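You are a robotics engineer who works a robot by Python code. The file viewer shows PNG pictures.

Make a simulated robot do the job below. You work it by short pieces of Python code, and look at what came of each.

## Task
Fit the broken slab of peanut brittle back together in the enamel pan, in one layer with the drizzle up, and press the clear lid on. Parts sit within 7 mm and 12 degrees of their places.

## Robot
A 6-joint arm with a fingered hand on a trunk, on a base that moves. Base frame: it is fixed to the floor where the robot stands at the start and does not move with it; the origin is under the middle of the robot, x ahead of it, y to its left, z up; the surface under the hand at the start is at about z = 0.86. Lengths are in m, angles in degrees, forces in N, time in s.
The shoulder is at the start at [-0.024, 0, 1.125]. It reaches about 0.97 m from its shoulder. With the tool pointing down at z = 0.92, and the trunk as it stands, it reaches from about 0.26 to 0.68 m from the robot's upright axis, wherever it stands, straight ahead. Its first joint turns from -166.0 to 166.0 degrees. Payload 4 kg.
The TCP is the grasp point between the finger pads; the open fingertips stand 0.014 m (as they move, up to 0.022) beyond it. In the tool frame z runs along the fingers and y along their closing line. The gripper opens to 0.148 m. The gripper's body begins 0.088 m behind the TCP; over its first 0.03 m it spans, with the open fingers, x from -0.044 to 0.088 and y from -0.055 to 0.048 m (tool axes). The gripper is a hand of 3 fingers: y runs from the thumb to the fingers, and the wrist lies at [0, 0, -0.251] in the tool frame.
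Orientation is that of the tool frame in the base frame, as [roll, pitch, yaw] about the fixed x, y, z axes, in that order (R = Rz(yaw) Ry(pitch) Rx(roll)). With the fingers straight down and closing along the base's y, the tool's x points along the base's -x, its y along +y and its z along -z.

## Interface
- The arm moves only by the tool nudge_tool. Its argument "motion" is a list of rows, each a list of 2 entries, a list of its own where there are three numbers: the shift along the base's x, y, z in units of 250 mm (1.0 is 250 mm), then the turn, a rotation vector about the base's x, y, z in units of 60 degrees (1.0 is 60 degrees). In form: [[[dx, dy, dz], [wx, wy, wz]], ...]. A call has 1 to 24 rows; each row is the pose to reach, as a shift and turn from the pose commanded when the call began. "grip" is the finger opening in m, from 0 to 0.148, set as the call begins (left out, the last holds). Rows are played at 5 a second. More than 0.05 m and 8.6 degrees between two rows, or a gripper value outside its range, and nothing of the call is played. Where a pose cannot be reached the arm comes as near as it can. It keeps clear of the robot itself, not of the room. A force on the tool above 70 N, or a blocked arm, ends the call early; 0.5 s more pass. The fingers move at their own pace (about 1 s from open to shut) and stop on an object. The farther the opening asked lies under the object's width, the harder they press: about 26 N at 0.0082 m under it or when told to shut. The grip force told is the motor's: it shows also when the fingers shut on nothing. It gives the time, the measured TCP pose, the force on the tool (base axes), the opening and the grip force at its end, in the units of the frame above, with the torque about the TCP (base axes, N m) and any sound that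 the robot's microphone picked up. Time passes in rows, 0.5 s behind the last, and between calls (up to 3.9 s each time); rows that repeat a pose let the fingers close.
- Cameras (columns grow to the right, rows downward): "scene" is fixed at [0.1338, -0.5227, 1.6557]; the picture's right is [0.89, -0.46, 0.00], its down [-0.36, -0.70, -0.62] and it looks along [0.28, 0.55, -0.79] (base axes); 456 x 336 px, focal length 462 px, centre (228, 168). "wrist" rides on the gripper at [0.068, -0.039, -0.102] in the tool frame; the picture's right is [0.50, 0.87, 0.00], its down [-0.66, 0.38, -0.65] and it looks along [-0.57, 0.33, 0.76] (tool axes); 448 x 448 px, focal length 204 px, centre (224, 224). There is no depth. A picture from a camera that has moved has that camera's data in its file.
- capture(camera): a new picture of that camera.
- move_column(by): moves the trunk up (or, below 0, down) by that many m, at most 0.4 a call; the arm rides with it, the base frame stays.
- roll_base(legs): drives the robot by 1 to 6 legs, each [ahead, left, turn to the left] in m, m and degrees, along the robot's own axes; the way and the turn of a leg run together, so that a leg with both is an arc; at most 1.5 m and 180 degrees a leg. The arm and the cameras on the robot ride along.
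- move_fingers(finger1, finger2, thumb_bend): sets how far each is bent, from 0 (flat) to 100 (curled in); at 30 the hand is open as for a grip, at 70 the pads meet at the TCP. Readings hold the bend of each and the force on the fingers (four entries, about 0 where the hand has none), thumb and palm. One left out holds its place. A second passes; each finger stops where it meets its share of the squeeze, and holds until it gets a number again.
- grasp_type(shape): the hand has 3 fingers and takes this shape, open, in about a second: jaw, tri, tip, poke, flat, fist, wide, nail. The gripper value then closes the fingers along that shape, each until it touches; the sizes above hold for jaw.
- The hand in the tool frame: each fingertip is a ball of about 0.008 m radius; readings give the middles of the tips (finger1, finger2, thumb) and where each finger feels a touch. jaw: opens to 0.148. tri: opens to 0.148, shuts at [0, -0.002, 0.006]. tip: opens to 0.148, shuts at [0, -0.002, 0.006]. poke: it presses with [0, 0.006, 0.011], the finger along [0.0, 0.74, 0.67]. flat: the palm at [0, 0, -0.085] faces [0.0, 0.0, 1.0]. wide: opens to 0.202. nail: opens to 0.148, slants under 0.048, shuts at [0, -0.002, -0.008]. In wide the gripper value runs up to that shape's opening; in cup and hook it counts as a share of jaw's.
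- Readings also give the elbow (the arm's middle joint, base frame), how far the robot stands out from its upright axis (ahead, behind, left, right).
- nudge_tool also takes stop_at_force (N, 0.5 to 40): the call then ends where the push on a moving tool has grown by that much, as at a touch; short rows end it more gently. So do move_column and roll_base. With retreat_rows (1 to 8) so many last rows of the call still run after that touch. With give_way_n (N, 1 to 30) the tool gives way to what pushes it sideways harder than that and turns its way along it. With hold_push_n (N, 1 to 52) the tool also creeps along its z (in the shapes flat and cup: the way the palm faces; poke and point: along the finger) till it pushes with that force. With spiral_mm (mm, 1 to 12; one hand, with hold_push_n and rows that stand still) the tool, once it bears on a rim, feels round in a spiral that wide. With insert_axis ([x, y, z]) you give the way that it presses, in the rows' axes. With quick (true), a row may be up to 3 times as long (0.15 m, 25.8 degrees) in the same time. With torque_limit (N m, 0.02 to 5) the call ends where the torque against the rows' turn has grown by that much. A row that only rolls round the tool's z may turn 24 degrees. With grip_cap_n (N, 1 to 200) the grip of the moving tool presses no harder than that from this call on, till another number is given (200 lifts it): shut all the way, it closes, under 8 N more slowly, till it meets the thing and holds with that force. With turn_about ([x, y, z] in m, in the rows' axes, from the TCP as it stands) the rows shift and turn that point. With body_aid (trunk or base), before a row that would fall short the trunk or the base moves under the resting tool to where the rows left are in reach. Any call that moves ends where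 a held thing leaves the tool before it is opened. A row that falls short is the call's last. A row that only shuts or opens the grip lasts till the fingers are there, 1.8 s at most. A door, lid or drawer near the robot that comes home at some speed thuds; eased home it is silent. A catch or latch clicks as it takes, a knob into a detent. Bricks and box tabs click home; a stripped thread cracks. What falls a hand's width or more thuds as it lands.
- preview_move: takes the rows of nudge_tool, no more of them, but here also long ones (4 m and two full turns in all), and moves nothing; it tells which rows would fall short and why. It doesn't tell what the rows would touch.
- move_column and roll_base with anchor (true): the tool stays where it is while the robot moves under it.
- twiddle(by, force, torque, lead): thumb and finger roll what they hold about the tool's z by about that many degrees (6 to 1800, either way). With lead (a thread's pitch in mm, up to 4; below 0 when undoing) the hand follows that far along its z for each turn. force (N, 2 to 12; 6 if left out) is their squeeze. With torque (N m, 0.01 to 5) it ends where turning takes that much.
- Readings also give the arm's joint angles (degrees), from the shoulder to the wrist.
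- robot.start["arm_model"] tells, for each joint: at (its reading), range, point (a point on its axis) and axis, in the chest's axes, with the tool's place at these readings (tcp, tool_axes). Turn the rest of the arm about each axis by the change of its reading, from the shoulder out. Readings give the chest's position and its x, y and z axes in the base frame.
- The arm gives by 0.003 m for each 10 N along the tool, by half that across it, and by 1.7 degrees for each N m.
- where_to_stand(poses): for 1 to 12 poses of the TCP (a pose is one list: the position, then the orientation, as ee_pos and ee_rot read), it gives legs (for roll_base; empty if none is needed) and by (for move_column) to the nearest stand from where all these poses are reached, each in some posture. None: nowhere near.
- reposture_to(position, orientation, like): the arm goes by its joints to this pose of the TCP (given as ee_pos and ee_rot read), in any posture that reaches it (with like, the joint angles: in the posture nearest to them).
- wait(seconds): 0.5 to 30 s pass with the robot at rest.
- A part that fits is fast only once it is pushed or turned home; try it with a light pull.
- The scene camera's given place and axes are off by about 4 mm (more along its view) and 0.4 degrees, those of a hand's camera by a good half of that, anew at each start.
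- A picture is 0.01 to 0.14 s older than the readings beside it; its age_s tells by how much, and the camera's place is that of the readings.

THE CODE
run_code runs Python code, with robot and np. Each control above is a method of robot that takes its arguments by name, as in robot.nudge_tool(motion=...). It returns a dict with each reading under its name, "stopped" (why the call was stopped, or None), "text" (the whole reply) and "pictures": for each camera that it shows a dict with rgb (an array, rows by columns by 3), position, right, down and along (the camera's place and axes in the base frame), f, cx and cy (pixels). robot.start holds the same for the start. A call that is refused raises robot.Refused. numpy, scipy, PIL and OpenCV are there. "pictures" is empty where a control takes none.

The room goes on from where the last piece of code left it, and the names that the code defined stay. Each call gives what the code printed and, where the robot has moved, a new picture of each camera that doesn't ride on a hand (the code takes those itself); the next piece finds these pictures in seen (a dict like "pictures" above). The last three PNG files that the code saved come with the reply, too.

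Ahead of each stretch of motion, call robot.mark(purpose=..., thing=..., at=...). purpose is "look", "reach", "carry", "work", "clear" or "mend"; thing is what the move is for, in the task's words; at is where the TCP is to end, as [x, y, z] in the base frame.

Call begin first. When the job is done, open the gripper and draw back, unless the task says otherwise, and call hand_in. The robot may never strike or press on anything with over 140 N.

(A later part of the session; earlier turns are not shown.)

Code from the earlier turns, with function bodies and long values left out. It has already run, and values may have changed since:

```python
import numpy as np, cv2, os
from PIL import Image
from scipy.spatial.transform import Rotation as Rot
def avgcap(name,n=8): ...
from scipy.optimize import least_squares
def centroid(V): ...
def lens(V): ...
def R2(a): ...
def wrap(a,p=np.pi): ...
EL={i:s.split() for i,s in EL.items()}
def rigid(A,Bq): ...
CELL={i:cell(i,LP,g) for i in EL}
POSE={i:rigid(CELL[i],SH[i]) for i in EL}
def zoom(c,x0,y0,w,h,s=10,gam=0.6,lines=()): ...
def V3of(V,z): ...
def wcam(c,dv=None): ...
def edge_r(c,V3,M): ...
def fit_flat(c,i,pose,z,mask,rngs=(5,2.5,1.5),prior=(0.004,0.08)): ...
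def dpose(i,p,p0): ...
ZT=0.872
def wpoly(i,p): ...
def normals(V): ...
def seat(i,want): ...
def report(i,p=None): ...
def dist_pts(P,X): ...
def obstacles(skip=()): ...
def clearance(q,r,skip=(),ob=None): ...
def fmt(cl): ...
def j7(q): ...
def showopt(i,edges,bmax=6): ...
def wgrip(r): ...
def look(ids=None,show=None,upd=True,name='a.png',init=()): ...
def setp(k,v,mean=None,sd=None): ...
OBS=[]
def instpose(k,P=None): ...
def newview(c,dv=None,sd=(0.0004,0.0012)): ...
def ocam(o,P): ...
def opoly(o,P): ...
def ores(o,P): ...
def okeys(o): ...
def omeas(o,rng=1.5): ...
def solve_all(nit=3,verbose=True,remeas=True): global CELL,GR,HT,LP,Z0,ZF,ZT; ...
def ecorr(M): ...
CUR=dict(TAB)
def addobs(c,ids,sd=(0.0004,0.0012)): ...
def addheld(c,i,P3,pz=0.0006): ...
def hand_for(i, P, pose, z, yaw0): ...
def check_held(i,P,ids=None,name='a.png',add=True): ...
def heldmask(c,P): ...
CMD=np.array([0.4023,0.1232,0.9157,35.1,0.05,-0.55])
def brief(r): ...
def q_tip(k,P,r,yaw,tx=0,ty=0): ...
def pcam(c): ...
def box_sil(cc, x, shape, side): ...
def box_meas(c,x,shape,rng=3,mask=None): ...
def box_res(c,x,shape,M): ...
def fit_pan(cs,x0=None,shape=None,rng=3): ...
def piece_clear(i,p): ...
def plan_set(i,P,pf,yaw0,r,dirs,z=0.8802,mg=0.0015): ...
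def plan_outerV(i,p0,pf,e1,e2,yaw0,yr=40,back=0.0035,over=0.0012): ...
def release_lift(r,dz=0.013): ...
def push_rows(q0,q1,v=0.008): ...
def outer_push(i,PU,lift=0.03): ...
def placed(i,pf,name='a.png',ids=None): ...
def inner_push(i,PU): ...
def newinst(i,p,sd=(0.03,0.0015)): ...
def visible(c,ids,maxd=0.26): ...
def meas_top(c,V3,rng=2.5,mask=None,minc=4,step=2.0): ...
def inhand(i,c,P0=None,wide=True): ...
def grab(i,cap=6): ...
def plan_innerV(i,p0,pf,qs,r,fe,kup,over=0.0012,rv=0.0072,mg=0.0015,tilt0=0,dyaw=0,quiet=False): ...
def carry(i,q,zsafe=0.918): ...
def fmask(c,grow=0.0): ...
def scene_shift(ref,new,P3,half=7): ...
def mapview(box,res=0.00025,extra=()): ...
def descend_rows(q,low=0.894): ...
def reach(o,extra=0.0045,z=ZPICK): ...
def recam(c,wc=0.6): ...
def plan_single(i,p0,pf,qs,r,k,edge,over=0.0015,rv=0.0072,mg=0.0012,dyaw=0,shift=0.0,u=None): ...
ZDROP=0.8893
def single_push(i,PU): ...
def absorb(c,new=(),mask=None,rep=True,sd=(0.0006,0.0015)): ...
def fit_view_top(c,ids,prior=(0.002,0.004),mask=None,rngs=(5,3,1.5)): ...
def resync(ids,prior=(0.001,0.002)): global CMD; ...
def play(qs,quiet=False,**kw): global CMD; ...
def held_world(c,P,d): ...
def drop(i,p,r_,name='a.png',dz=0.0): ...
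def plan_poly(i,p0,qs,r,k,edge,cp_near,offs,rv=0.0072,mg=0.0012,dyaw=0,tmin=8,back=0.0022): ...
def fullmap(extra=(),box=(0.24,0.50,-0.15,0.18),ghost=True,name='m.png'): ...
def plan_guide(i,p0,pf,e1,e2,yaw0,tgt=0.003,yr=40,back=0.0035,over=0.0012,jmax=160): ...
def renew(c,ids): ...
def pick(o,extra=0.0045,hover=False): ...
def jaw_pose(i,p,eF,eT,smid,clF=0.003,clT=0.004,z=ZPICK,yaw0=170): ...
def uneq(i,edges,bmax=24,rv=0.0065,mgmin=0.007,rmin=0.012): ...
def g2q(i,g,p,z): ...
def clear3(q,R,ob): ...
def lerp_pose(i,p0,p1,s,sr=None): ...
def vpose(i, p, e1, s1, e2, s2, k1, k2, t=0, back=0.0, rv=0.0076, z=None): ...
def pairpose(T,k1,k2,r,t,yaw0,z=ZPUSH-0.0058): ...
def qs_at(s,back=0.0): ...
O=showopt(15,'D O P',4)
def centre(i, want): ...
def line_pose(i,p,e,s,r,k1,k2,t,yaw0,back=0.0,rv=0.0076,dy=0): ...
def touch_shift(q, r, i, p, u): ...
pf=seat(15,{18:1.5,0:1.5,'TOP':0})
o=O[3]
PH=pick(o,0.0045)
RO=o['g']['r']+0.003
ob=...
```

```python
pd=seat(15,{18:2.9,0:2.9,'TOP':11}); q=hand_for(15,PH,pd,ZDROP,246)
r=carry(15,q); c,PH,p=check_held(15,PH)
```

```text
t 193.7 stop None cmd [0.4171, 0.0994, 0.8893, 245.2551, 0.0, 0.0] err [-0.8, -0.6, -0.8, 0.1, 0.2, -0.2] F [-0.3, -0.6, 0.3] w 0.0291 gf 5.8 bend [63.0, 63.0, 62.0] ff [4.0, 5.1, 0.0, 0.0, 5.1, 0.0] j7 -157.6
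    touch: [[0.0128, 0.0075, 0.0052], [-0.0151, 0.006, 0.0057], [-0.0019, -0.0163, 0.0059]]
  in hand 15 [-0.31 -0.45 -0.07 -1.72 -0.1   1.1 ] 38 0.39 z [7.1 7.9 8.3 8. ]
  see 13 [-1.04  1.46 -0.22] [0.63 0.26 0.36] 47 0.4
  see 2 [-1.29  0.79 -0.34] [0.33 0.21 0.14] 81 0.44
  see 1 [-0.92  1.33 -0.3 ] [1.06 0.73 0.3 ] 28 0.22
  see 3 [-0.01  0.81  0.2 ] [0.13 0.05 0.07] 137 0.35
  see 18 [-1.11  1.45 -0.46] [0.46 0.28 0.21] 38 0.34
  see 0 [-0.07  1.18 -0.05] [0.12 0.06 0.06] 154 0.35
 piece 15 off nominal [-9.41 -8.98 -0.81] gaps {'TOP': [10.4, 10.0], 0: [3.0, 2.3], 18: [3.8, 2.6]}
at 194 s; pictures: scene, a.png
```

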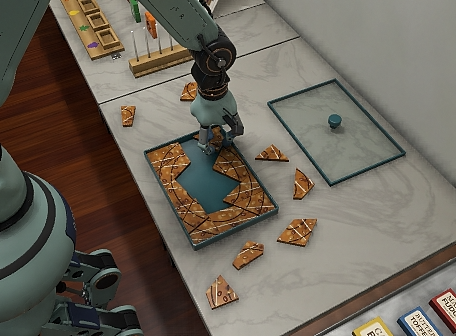

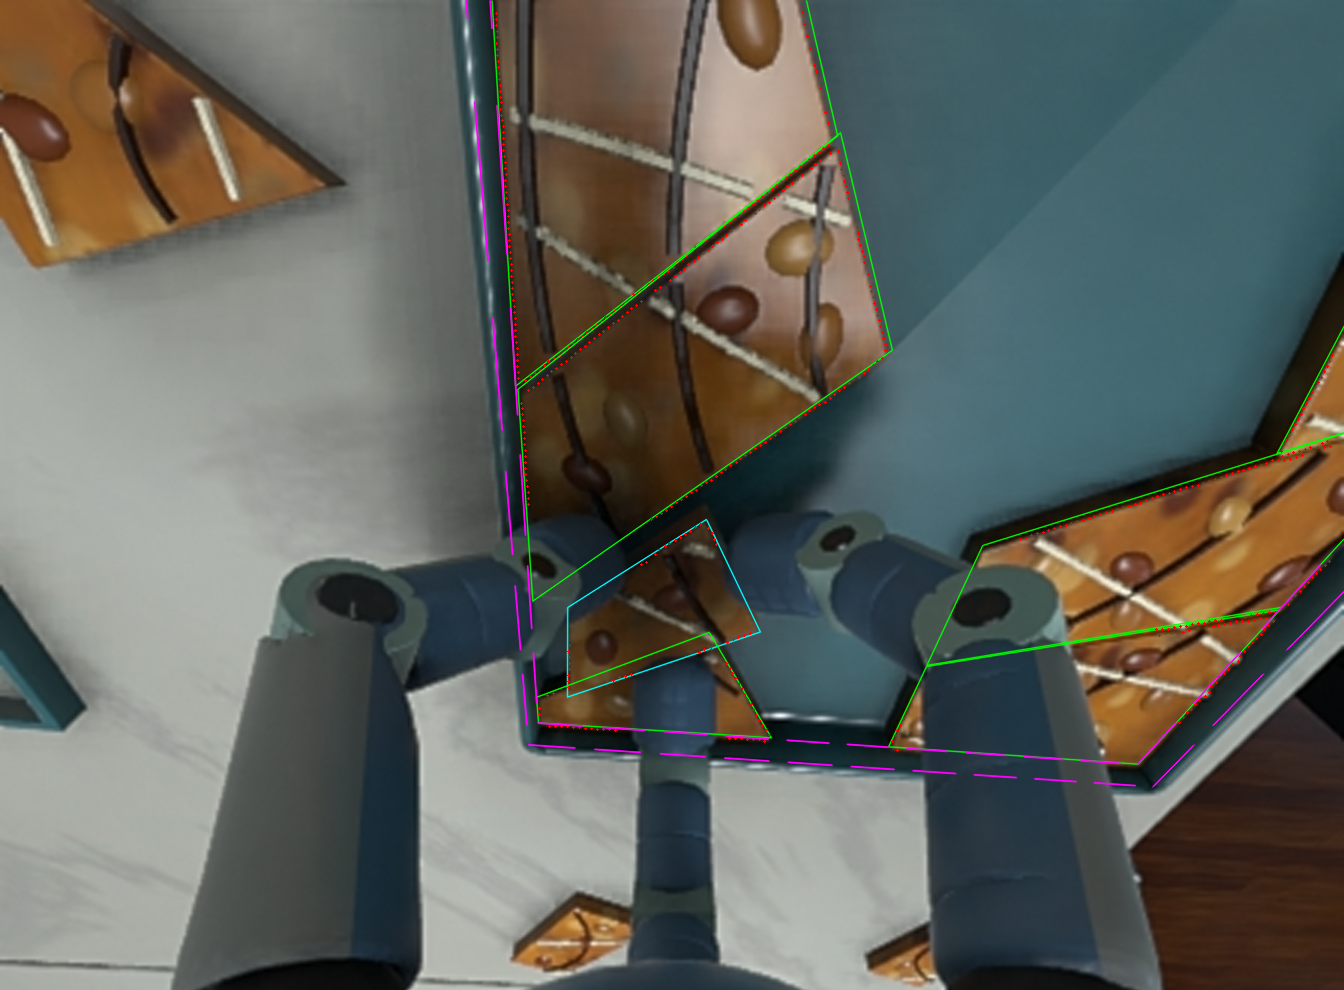

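```python
def true_held(i,c,P,ids):
    d,sd,med=fit_view_top(c,ids,(0.0012,0.002),mask=heldmask(c,P),rngs=(3,2,1.5)); Pw=held_world(c,P,d); p=rigid(CELL[i],Pw[:,:2])
    print('  view',(d*1e3).round(2),sd,med,'top z',Pw[:,2].round(4)); report(i,p); return p,Pw
def trimto(i,p,pd,dz=0):
    th=wrap(pd[0]-p[0],2*np.pi); c0=centroid(wpoly(i,p)); c1=centroid(wpoly(i,pd)); q=CMD.copy(); q[:2]=c1+R2(th)@(CMD[:2]-c0); q[3]+=np.degrees(th); q[2]+=dz; print('  trim',((q-CMD)*[1e3,1e3,1e3,1,1,1]).round(2)); return q
p,Pw=true_held(15,c,PH,[0,3,18,2,13])
q=trimto(15,p,pd)
if np.linalg.norm((q-CMD)[:2])<0.003:
    r=play([q]); c=drop(15,pd,RO)
```

```text
view [-0.98 -1.75  0.05  4.8  -7.89 -2.33] [0.31 0.46 0.16 3.57 2.28 1.27] 0.41 top z [0.8823 0.8815 0.8815 0.8821]
 piece 15 off nominal [ -9.34 -10.2   -0.94] gaps {'TOP': [10.3, 9.9], 0: [2.1, 1.3], 18: [4.9, 3.7]}
  trim [-0.58  1.06  0.    1.18  0.    0.  ]
t 194.3 stop None cmd [0.4165, 0.1005, 0.8893, 246.4379, 0.0, 0.0] err [-0.5, -1.4, 0.3, -0.1, 0.2, -0.2] F [-0.7, 0.0, -0.2] w 0.0291 gf 5.7 bend [63.0, 63.0, 62.0] ff [3.7, 5.2, 0.1, 0.1, 5.5, 0.0] j7 -158.3
    touch: [[0.0128, 0.007, 0.0051], [-0.0147, 0.0061, 0.0059], [-0.002, -0.0164, 0.0063]]
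t 195.4 stop None cmd [0.4165, 0.1005, 0.8893, 246.4379, 0.0, 0.0] err [-0.5, -1.5, 0.4, -0.1, 0.2, -0.2] F [-0.4, -0.1, -0.2] w 0.0338 gf 0.1 bend [62.0, 61.0, 61.0] ff [0.1, 0.1, 0.0, 0.1, 0.0, 0.1] j7 -158.3
  landed [ 2.81  5.02 -0.8 ] [0.51 0.16 0.15] 56 0.47
 piece 15 off nominal [-7.16 -4.02 -0.56] gaps {'TOP': [8.1, 7.9], 0: [5.1, 4.5], 18: [0.6, -0.3]}
at 195 s; pictures: scene, a.png
```

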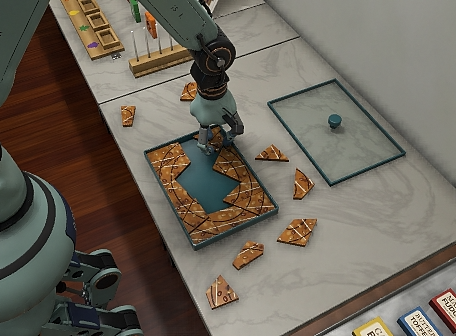

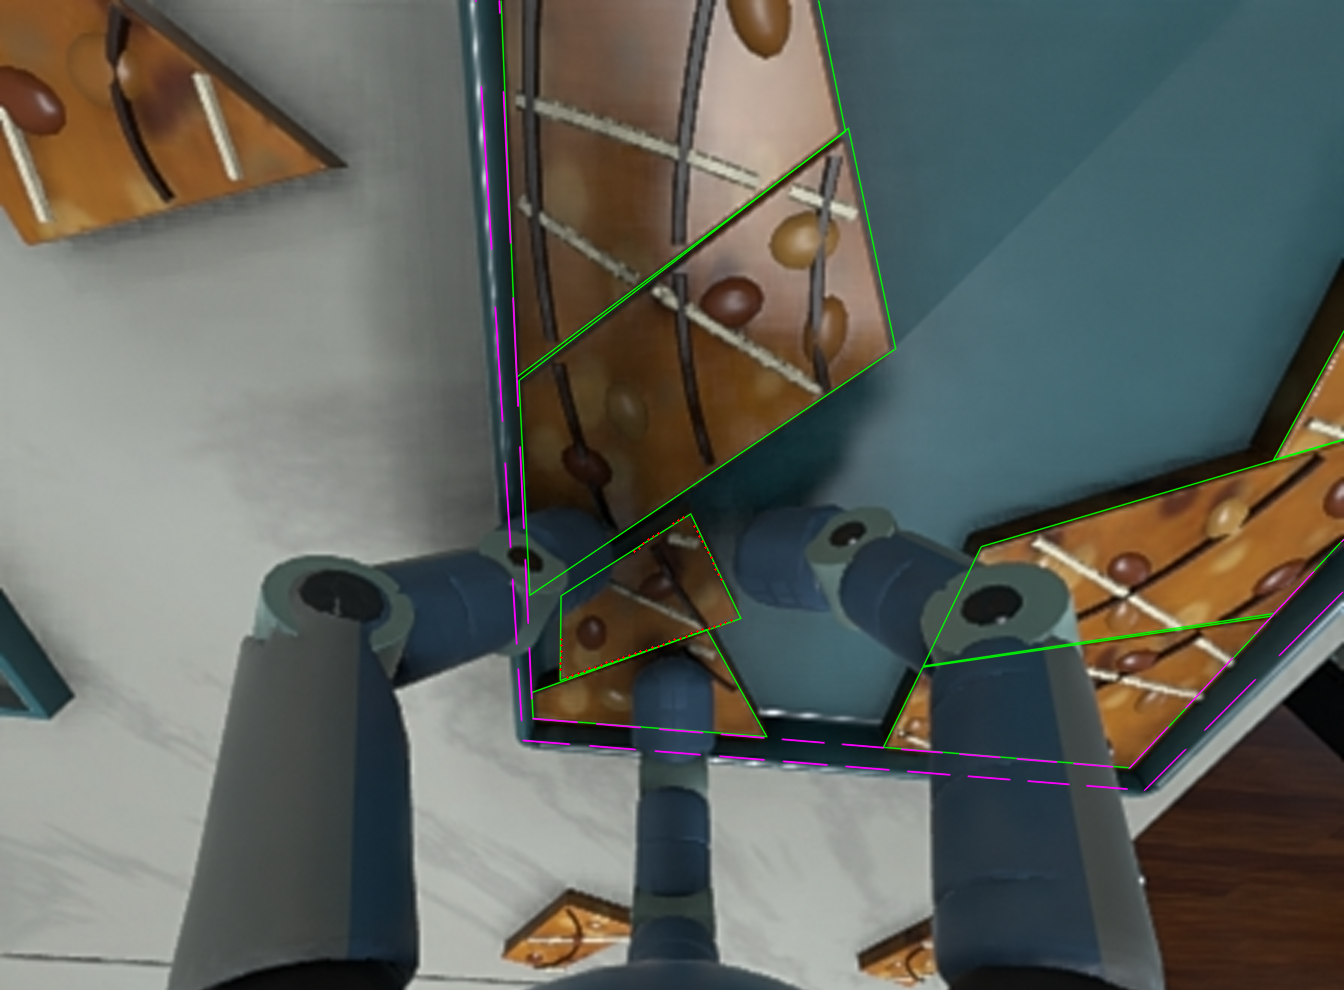

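```python
def fit6(c,i,ids,p=None,z=None):
    m=fmask(c,-0.0005); d,sd,med=fit_view_top(c,ids,(0.0012,0.002),mask=m,rngs=(3,2,1.5)); cc=wcam(c,d)
    P0=V3of(wpoly(i,p or POSE[i]),z or ZT); ce=P0.mean(0); x=np.zeros(6)
    v3=lambda x:Rot.from_rotvec(x[3:]*0.02).apply(P0-ce)+ce+x[:3]*1e-3
    for rg in (3,2,1.5):
        M=meas_top(cc,v3(x),rg,m); r_=least_squares(lambda x:np.r_[edge_r(cc,v3(x),M),x*[0.1,0.1,0.3,0.2,0.2,0.2]],x,loss='cauchy'); x=r_.x
    sd=np.sqrt(np.diag(np.linalg.inv(r_.jac.T@r_.jac)))
    print('  view',(d*1e3).round(1),'6dof',x[:3].round(1),np.degrees(x[3:]*0.02).round(1),'sd',sd.round(1),'z',v3(x)[:,2].round(4),len(M))
    pp,f=fit_flat(cc,i,p or POSE[i],ZT,m,rngs=(3,2,1.5)); print('  flat',dpose(i,pp,p or POSE[i]),f['n'],f['med']); report(i,pp); return pp
pp=fit6(c,15,[0,3,18,2,13])
Image.fromarray(zoom(c,160,150,120,110,s=10)).save('b.png')
cs=avgcap('scene',6); Image.fromarray(zoom(cs,170,105,80,70,s=14,gam=0.8)).save('a.png')
```

```text
view [-1.  -0.8  0.3  0.5 -6.7 -4.5] 6dof [ 0.4 -1.5  1.4] [0.6 0.2 0. ] sd [0.1 0.7 1.1 1.2 0.4 0.4] z [0.8729 0.8726 0.8728 0.8731] 58
  flat [ 0.1  -0.48 -0.02] 55 0.42
 piece 15 off nominal [-7.06 -4.5  -0.58] gaps {'TOP': [8.0, 7.8], 0: [4.7, 4.1], 18: [1.1, 0.1]}
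at 195 s; pictures: b.png, a.png
```

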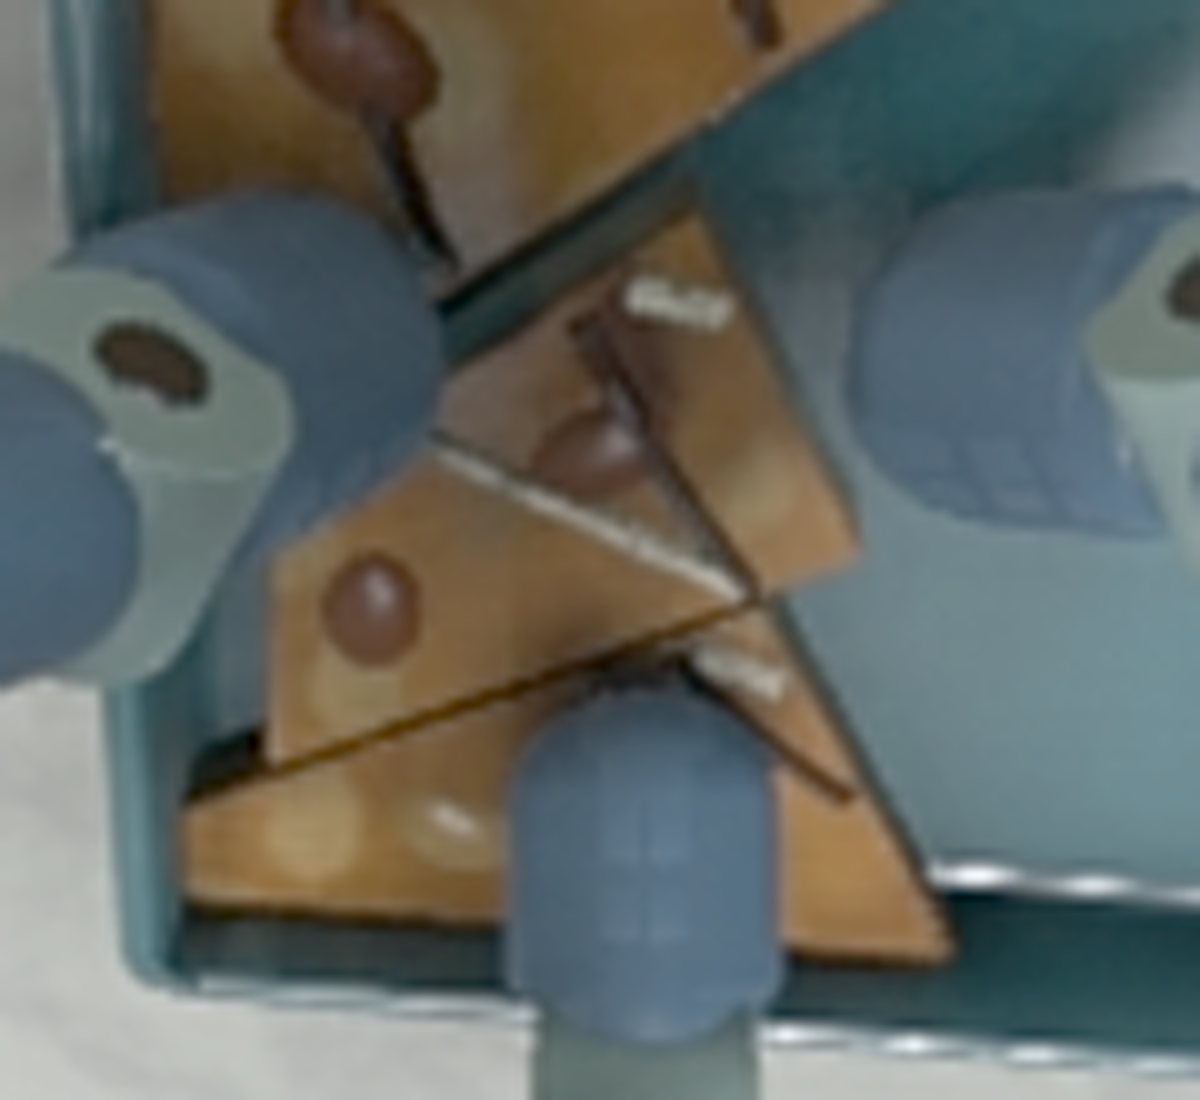

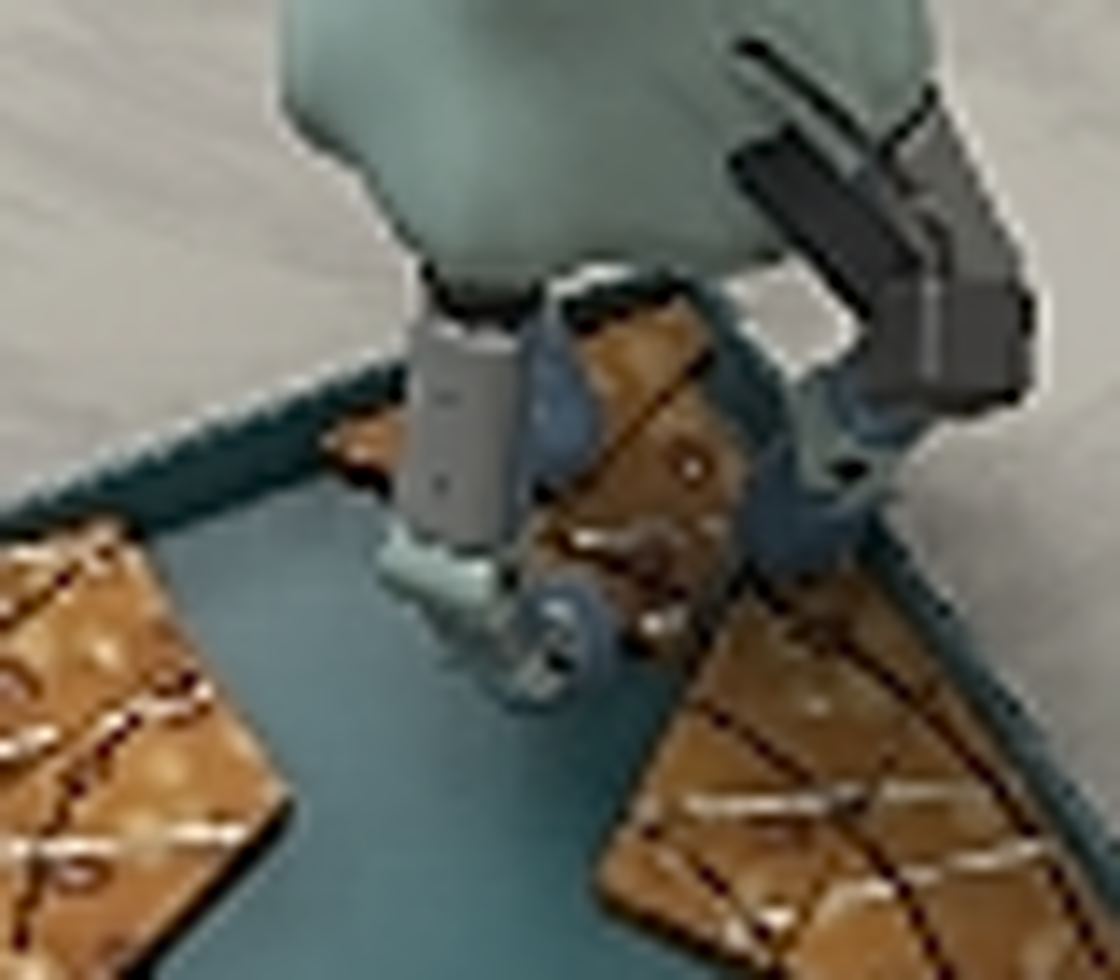

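```python
POSE[15]=pp; pf=seat(15,{18:0.8,'TOP':0}); r_=0.0098; ob=obstacles([15])
qa=line_pose(15,pp,'O',0.0165,r_,1,2,0,246,back=0.004); qc=line_pose(15,pp,'O',0.0165,r_,1,2,0,246); qb=line_pose(15,pf,'O',0.0165,r_,1,2,0,246,back=-0.0009)
if abs(qa[3]-246)>40: print('flip'); 
print(qa.round(4),qb.round(4),fmt(clearance(qa,r_)),fmt(clearance(qb,r_,ob=ob)),j7(qb))
robot.mark(purpose='work',thing='brittle piece 15',at=[float(x) for x in qb[:3]])
top=qa.copy(); top[2]=0.892
r=play([CMD+[0,0,0.003,0,0,0]]+[CMD+(top-CMD)*s+[0,0,0.003*(1-s),0,0,0] for s in (0.35,0.75,1)],grip=wgrip(r_)); print(r['fingertips'])
```

```text
[  0.3934   0.0854   0.8814 241.5132  -0.       0.    ] [  0.4059   0.0922   0.8814 242.3053  -0.       0.    ] [(15.1, 0), (2.8, 15), (3.2, 15)] [(11.6, 0), (0.8, 18), (0.9, 0)] -155.1735486255165
t 196.7 stop None cmd [0.3934, 0.0854, 0.892, 241.5132, 0.0, 0.0] err [-0.5, 0.2, 0.2, 0.4, 0.4, -0.0] F [-0.6, 0.0, -0.6] w 0.0079 gf 0.0 bend [68.0, 69.0, 68.0] ff [0.0, 0.0, 0.0, 0.0, 0.1, 0.0] j7 -157.1
[[0.0091, 0.005, 0.007], [-0.0088, 0.0048, 0.0058], [0.0002, -0.0119, 0.0057]]
at 197 s; pictures: scene
```

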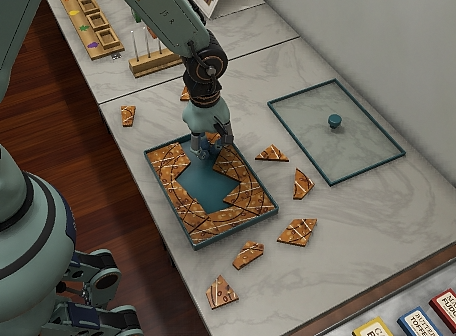

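```python
u=(qb-qa)[:2]/np.linalg.norm((qb-qa)[:2]); b=np.r_[-u,0,0,0,0]
r=play([qa+[0,0,0.004,0,0,0],qa]+push_rows(qa,qb)+[qb,qb+b*0.003+[0,0,0.001,0,0,0],qb+b*0.005+[0,0,0.010,0,0,0],qb+b*0.005+[0,0,0.03,0,0,0]])
c=placed(15,pf); absorb(c,new=[15])
```

```text
t 199.4 stop None cmd [0.4015, 0.0898, 0.9114, 242.3053, 0.0, 0.0] err [-0.7, -0.0, 0.3, -0.0, 0.4, -0.0] F [0.6, -0.4, 1.1] w 0.0025 gf 0.0 bend [69.0, 69.0, 69.0] ff [0.0, 0.1, 0.1, 0.1, 0.1, 0.0] j7 -156.5
  see 0 [ 0.18  0.34 -0.12] [0.15 0.09 0.11] 133 0.4 *
  see 1 [-0.31  0.36 -0.09] [0.18 0.07 0.16] 106 0.36 *
  see 2 [-0.49  0.01  0.05] [0.24 0.13 0.13] 99 0.3 *
  see 3 [0.52 0.09 0.29] [0.13 0.04 0.08] 147 0.27 *
  see 4 [ 0.14  0.21 -0.05] [0.19 0.11 0.07] 108 0.32 *
  see 13 [-0.16  0.37 -0.48] [1.65 0.74 0.93] 21 0.23 
slab 262.0 180.9 g 0.40+-0.05 z0 0.8603 h 6.73 zf 0.8647 bt [-0.39  0.17] dM [-0.5  1.1 -3.  -3.5  1.9 -4. ] med 0.41 maxshape 0.26
  view [-0.5 -0.2 -0.3  0.7 -2.1 -0.3]
 piece 0 off nominal [ 0.58 -2.48  0.29] gaps {'TOP': [0.4, 0.6], 3: [0.4, 0.8], 15: [-1.4, 3.7]}
 piece 1 off nominal [-0.96  0.97  0.07] gaps {'BOT': [-0.0, 0.1], 2: [0.2, 0.0], 16: [0.5, 0.8]}
 piece 2 off nominal [-0.92  0.42  0.28] gaps {'BOT': [-0.0, 0.2], 1: [0.0, 0.2], 13: [0.3, 0.8]}
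 piece 3 off nominal [ 1.02 -1.94 -0.09] gaps {'TOP': [-0.0, -0.1], 0: [0.8, 0.4], 8: [0.2, -0.2]}
 piece 13 off nominal [-1.05  0.18 -0.02] gaps {'LEFT': [0.2, 0.2], 'BOT': [-0.1, -0.1], 2: [0.8, 0.3]}
at 199 s; pictures: scene, a.png
```

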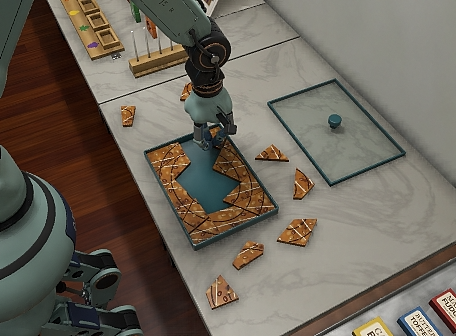

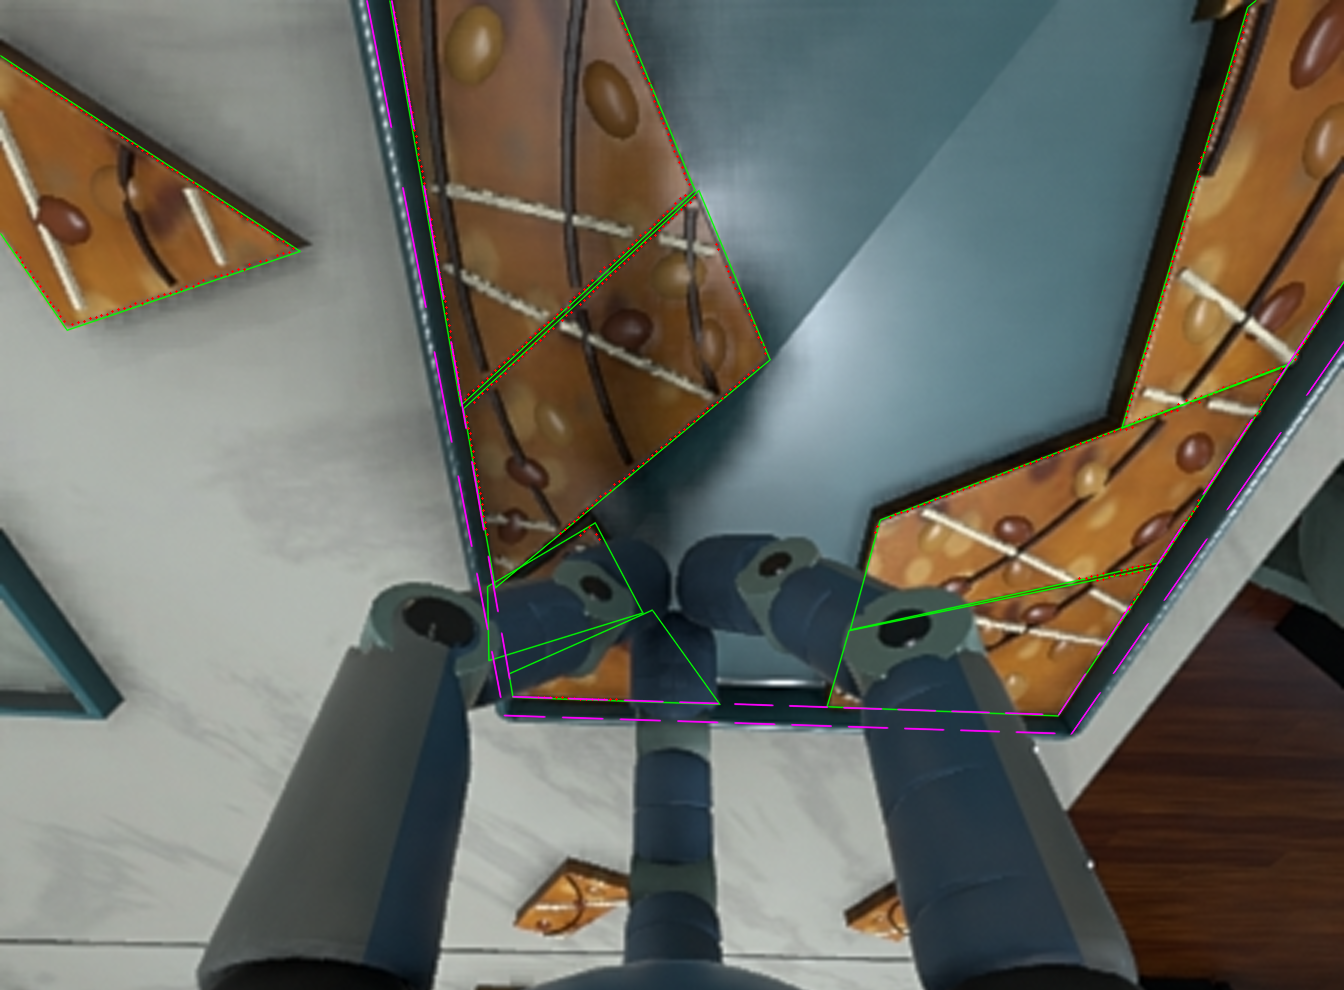

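```python
OBS[:]=[o_ for o_ in OBS if not(o_['c'] is c and o_['i']==15)]; CUR[15]=None; POSE[15]=pf; solve_all(2)
O=showopt(11,'K O Q',3)
pf=centre(11,{18:0.5,13:0.5,'LEFT':0})
fullmap([(O[0]['qs'],O[0]['g']['r'],(255,0,0))])
```

```text
slab 262.1 180.9 g 0.40+-0.05 z0 0.8603 h 6.72 zf 0.8647 bt [-0.39  0.18] dM [-0.5  1.1 -3.  -3.5  1.8 -4. ] med 0.41 maxshape 0.02
0 ['Q', 'K', 'O'] b16 r28.1 mg8 com10 yaw 39->-45 pick [(16.1, 10), (75.9, 10), (60.4, 'BOT')] place [(23.0, 2), (2.5, 13), (-6.3, 'LEFT')]
1 ['O', 'Q', 'K'] b16 r28.1 mg8 com10 yaw 159->75 pick [(57.7, 'BOT'), (16.1, 10), (75.9, 10)] place [(-6.3, 'LEFT'), (23.0, 2), (2.5, 13)]
2 ['Q', 'K', 'O'] b16 r28.1 mg7 com9 yaw 42->-42 pick [(14.4, 10), (74.9, 10), (62.0, 10)] place [(23.9, 15), (2.5, 13), (-6.9, 'LEFT')]
3 ['O', 'Q', 'K'] b16 r28.1 mg7 com9 yaw 162->78 pick [(59.6, 'BOT'), (14.4, 10), (74.9, 10)] place [(-6.9, 'LEFT'), (23.9, 15), (2.5, 13)]
4 ['Q', 'K', 'O'] b19 r28.2 mg5 com9 yaw 45->-39 pick [(12.8, 10), (73.9, 10), (63.5, 10)] place [(22.1, 15), (2.5, 13), (-7.0, 'LEFT')]
5 ['O', 'Q', 'K'] b19 r28.2 mg5 com9 yaw 165->81 pick [(61.5, 'BOT'), (12.8, 10), (73.9, 10)] place [(-7.0, 'LEFT'), (22.1, 15), (2.5, 13)]
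 piece 11 off nominal [-0.5   0.91  0.71] gaps {'LEFT': [-0.7, -0.3], 2: [1.5, 1.6], 13: [1.0, 1.5], 18: [1.3, 1.4]}
at 199 s; pictures: m.png
```

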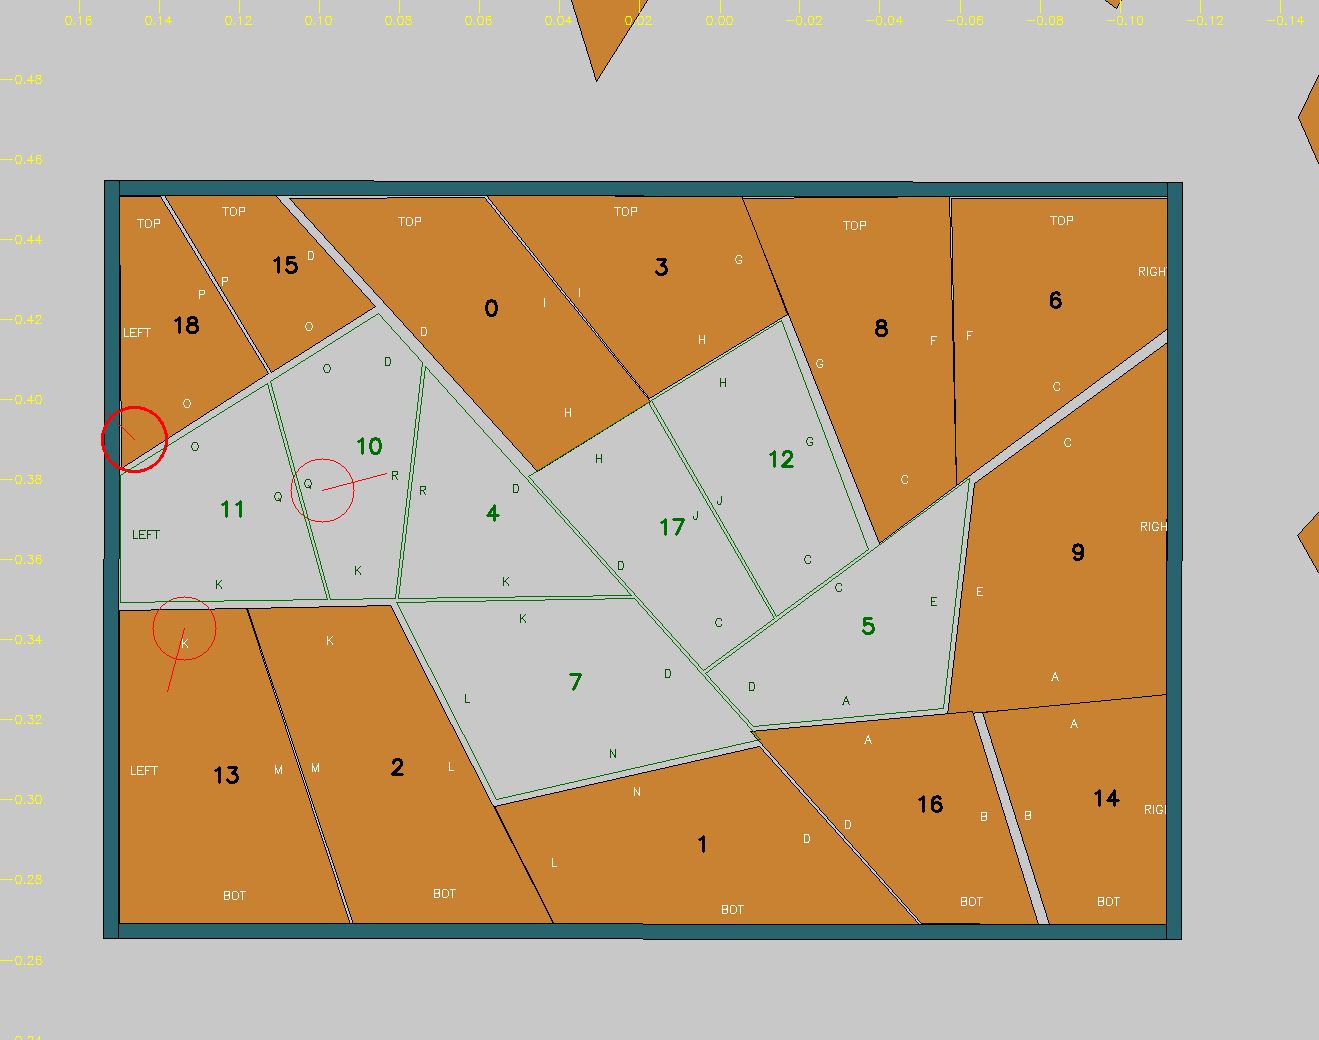

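```python
o=O[1]; PH=pick(o,0.0045)
RO=o['g']['r']+0.003; pf=seat(11,{18:1.3,13:1.3,'LEFT':0})
if PH is not None:
    ob=obstacles([11])
    for off in (12,14,16,18,20):
        p=seat(11,{18:1.4+off*0.26,13:1.4+off*0.26,'LEFT':off}); q=hand_for(11,PH,p,ZDROP,75); print(off,q.round(4),fmt(clearance(q,RO,ob=ob)),round(piece_clear(11,p)*1e3,1),end=' ')
        for r_ in (0.011,0.014):
            qa=line_pose(11,p,'Q',0.025,r_,2,0,0,75,back=0.004); print(round(qa[3]),fmt(clearance(qa,r_,ob=ob)),end=' ')
        print()
    print(EL[11],lens(CELL[11]))
```

```text
t 202.8 stop None cmd [0.2705, -0.2152, 0.8756, 159.1769, 0.0, 0.0] err [-0.4, 0.4, -0.6, 0.1, -0.0, -0.1] F [-0.3, 0.6, 0.0] w 0.0476 gf 0.1 bend [57.0, 57.0, 57.0] ff [0.2, 0.0, 0.0, 0.1, 0.0, 0.0] j7 -127.6
  see 10 [ 0.85 -0.03  0.54] [0.64 0.4  0.29] 39 0.61 *
  see 11 [ 0.37 -0.68 -0.24] [0.37 0.12 0.13] 87 0.81 *
slab 262.1 180.9 g 0.40+-0.05 z0 0.8603 h 6.72 zf 0.8647 bt [-0.39  0.16] dM [-0.5  1.1 -3.  -3.5  1.9 -4.1] med 0.41 maxshape 0.10
  view [-0.2  0.3 -0.2  0.5  0.2  0. ]
t 203.7 stop None cmd [0.2705, -0.2152, 0.8756, 159.1769, 0.0, 0.0] err [-0.4, 0.4, -0.4, 0.1, -0.1, -0.1] F [0.0, 0.0, 0.4] w 0.0401 gf 6.5 bend [59.0, 59.0, 60.0] ff [5.3, 5.2, 0.1, 0.0, 5.4, 0.0] j7 -127.6
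    touch: [[0.0193, 0.0113, 0.0059], [-0.0204, 0.0113, 0.0049], [0.0023, -0.0213, 0.0056]]
[[0.0243, 0.0139, 0.0073], [-0.0253, 0.0145, 0.0054], [-0.0001, -0.0269, 0.0064]]
  in hand 11 [-0.29  0.46 -0.28  0.08 -0.19  0.85] 68 0.71 z [7.8 7.7 7.6 7.8]
  in hand 11 [-0.3   0.55 -0.2   0.08 -0.26  0.76] 69 0.79 z [7.9 7.8 7.6 7.8]
12 [ 0.3732  0.1156  0.8893 76.2239  0.      0.    ] [(2.3, 'LEFT'), (21.0, 0), (2.8, 13)] 4.7 76 [(11.8, 15), (2.8, 0), (11.3, 2)] 76 [(10.7, 15), (0.0, 0), (9.7, 2)] 
14 [ 0.3738  0.1136  0.8893 76.251   0.      0.    ] [(2.8, 18), (19.6, 0), (2.8, 13)] 5.3 76 [(12.1, 15), (1.4, 0), (12.0, 2)] 76 [(11.0, 15), (-1.0, 0), (10.5, 2)] 
16 [ 0.3744  0.1117  0.8893 76.2781  0.      0.    ] [(2.8, 18), (18.2, 0), (2.8, 13)] 5.8 76 [(11.6, 0), (0.1, 0), (12.7, 2)] 76 [(10.4, 0), (-2.2, 0), (11.4, 2)] 
18 [ 0.375   0.1097  0.8893 76.3052  0.      0.    ] [(2.8, 18), (16.8, 0), (2.8, 2)] 6.4 76 [(9.7, 0), (-0.9, 0), (13.6, 2)] 76 [(8.6, 0), (-3.6, 0), (12.5, 2)] 
20 [ 0.3755  0.1077  0.8893 76.3323  0.      0.    ] [(2.8, 18), (15.5, 0), (2.8, 2)] 6.9 76 [(7.9, 0), (-2.0, 0), (14.6, 2)] 76 [(6.8, 0), (-4.7, 0), (13.6, 2)] 
['LEFT', 'K', 'Q', 'O'] [0.03201319 0.05180483 0.05629503 0.04319924]
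at 204 s; pictures: scene, a.png, b.png
```

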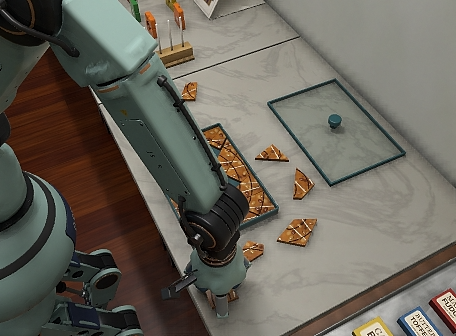

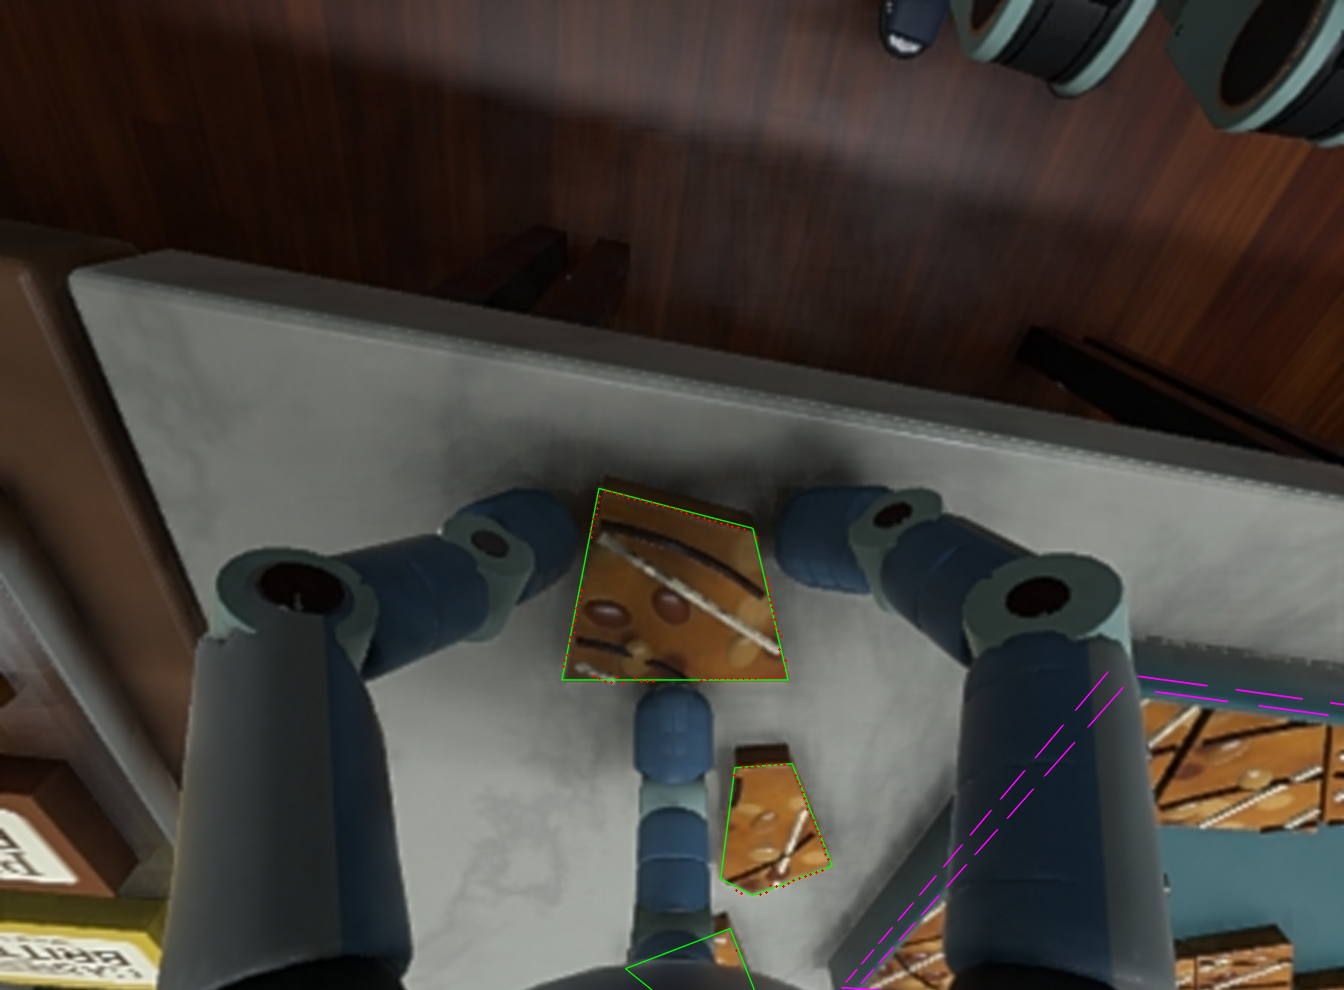

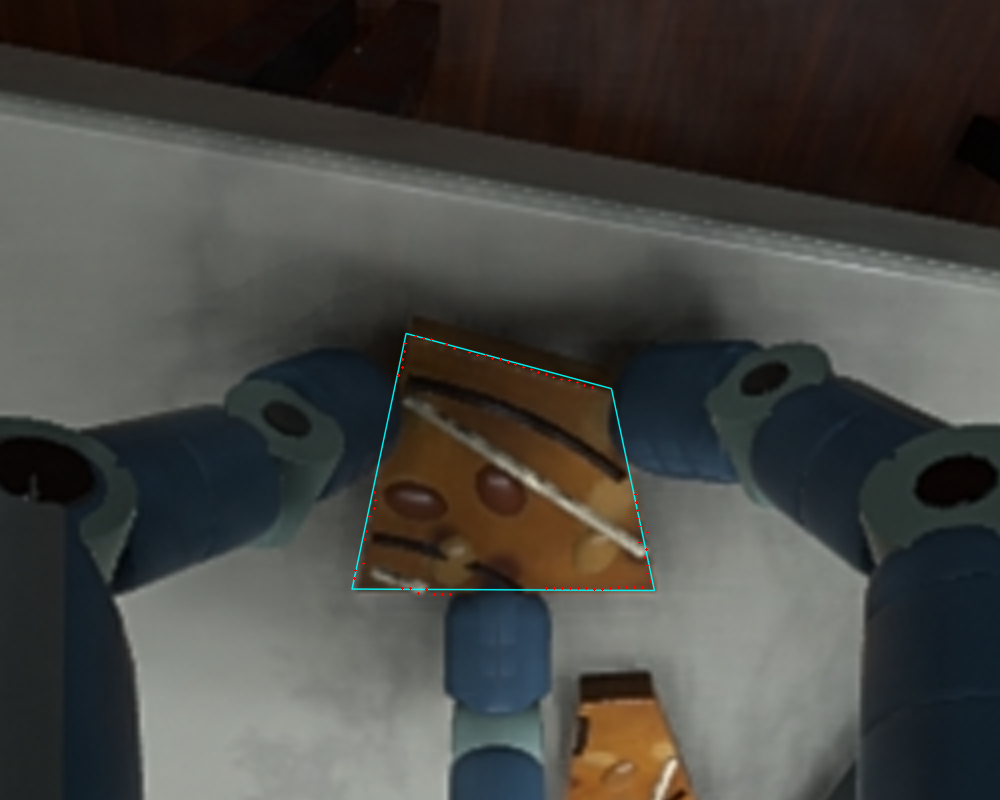

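```python
off=12.5; pd=seat(11,{18:1.4+off*0.26,13:1.4+off*0.26,'LEFT':off}); q=hand_for(11,PH,pd,ZDROP,75)
r=carry(11,q); c,PH,p=check_held(11,PH)
p,Pw=true_held(11,c,PH,[0,3,18,2,13]); q=trimto(11,p,pd)
```

```text
t 207.2 stop None cmd [0.3733, 0.1151, 0.8893, 76.2307, 0.0, 0.0] err [-0.7, -0.5, 1.2, 0.3, -0.4, -0.2] F [0.4, 1.0, 0.6] w 0.0392 gf 5.9 bend [59.0, 59.0, 60.0] ff [5.3, 4.4, 0.1, 0.0, 5.4, 0.1] j7 15.1
    touch: [[0.0213, 0.0102, 0.0058], [-0.0199, 0.011, 0.006], [0.0019, -0.0212, 0.0062]]
  in hand 11 [ 1.2  -0.43 -2.34 -0.08  0.09 -0.83] 70 0.32 z [5.3 5.4 5.5 5.3]
  see 13 [ 0.3   0.56 -0.16] [0.29 0.08 0.31] 59 0.35
  see 2 [0.46 0.58 0.14] [0.43 0.28 0.27] 17 0.43
  see 9 [-0.49  1.41  0.43] [1.57 0.95 0.64] 22 0.37
  see 8 [-0.15  0.87 -0.04] [0.99 0.38 0.76] 29 0.5
  see 3 [0.42 0.42 0.33] [0.63 0.24 0.52] 37 0.32
  see 0 [ 0.39  0.68 -0.06] [0.55 0.27 0.29] 56 0.36
  see 15 [ 0.25  0.84 -0.57] [1.8  0.4  0.52] 23 0.81
 piece 11 off nominal [  3.26 -10.64   1.32] gaps {'LEFT': [10.8, 11.5], 2: [5.1, 5.4], 13: [4.4, 5.1], 18: [4.1, 4.7]}
  view [-1.11 -0.84 -0.23  0.11 -3.24  1.83] [0.38 0.3  0.2  1.79 1.81 1.57] 0.32 top z [0.8839 0.8837 0.8838 0.8841]
 piece 11 off nominal [  2.63 -11.43   1.43] gaps {'LEFT': [11.5, 12.3], 2: [4.4, 4.8], 13: [3.7, 4.5], 18: [5.0, 5.7]}
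  trim [ 0.79 -0.46  0.   -1.03  0.    0.  ]
at 207 s; pictures: scene, a.png
```

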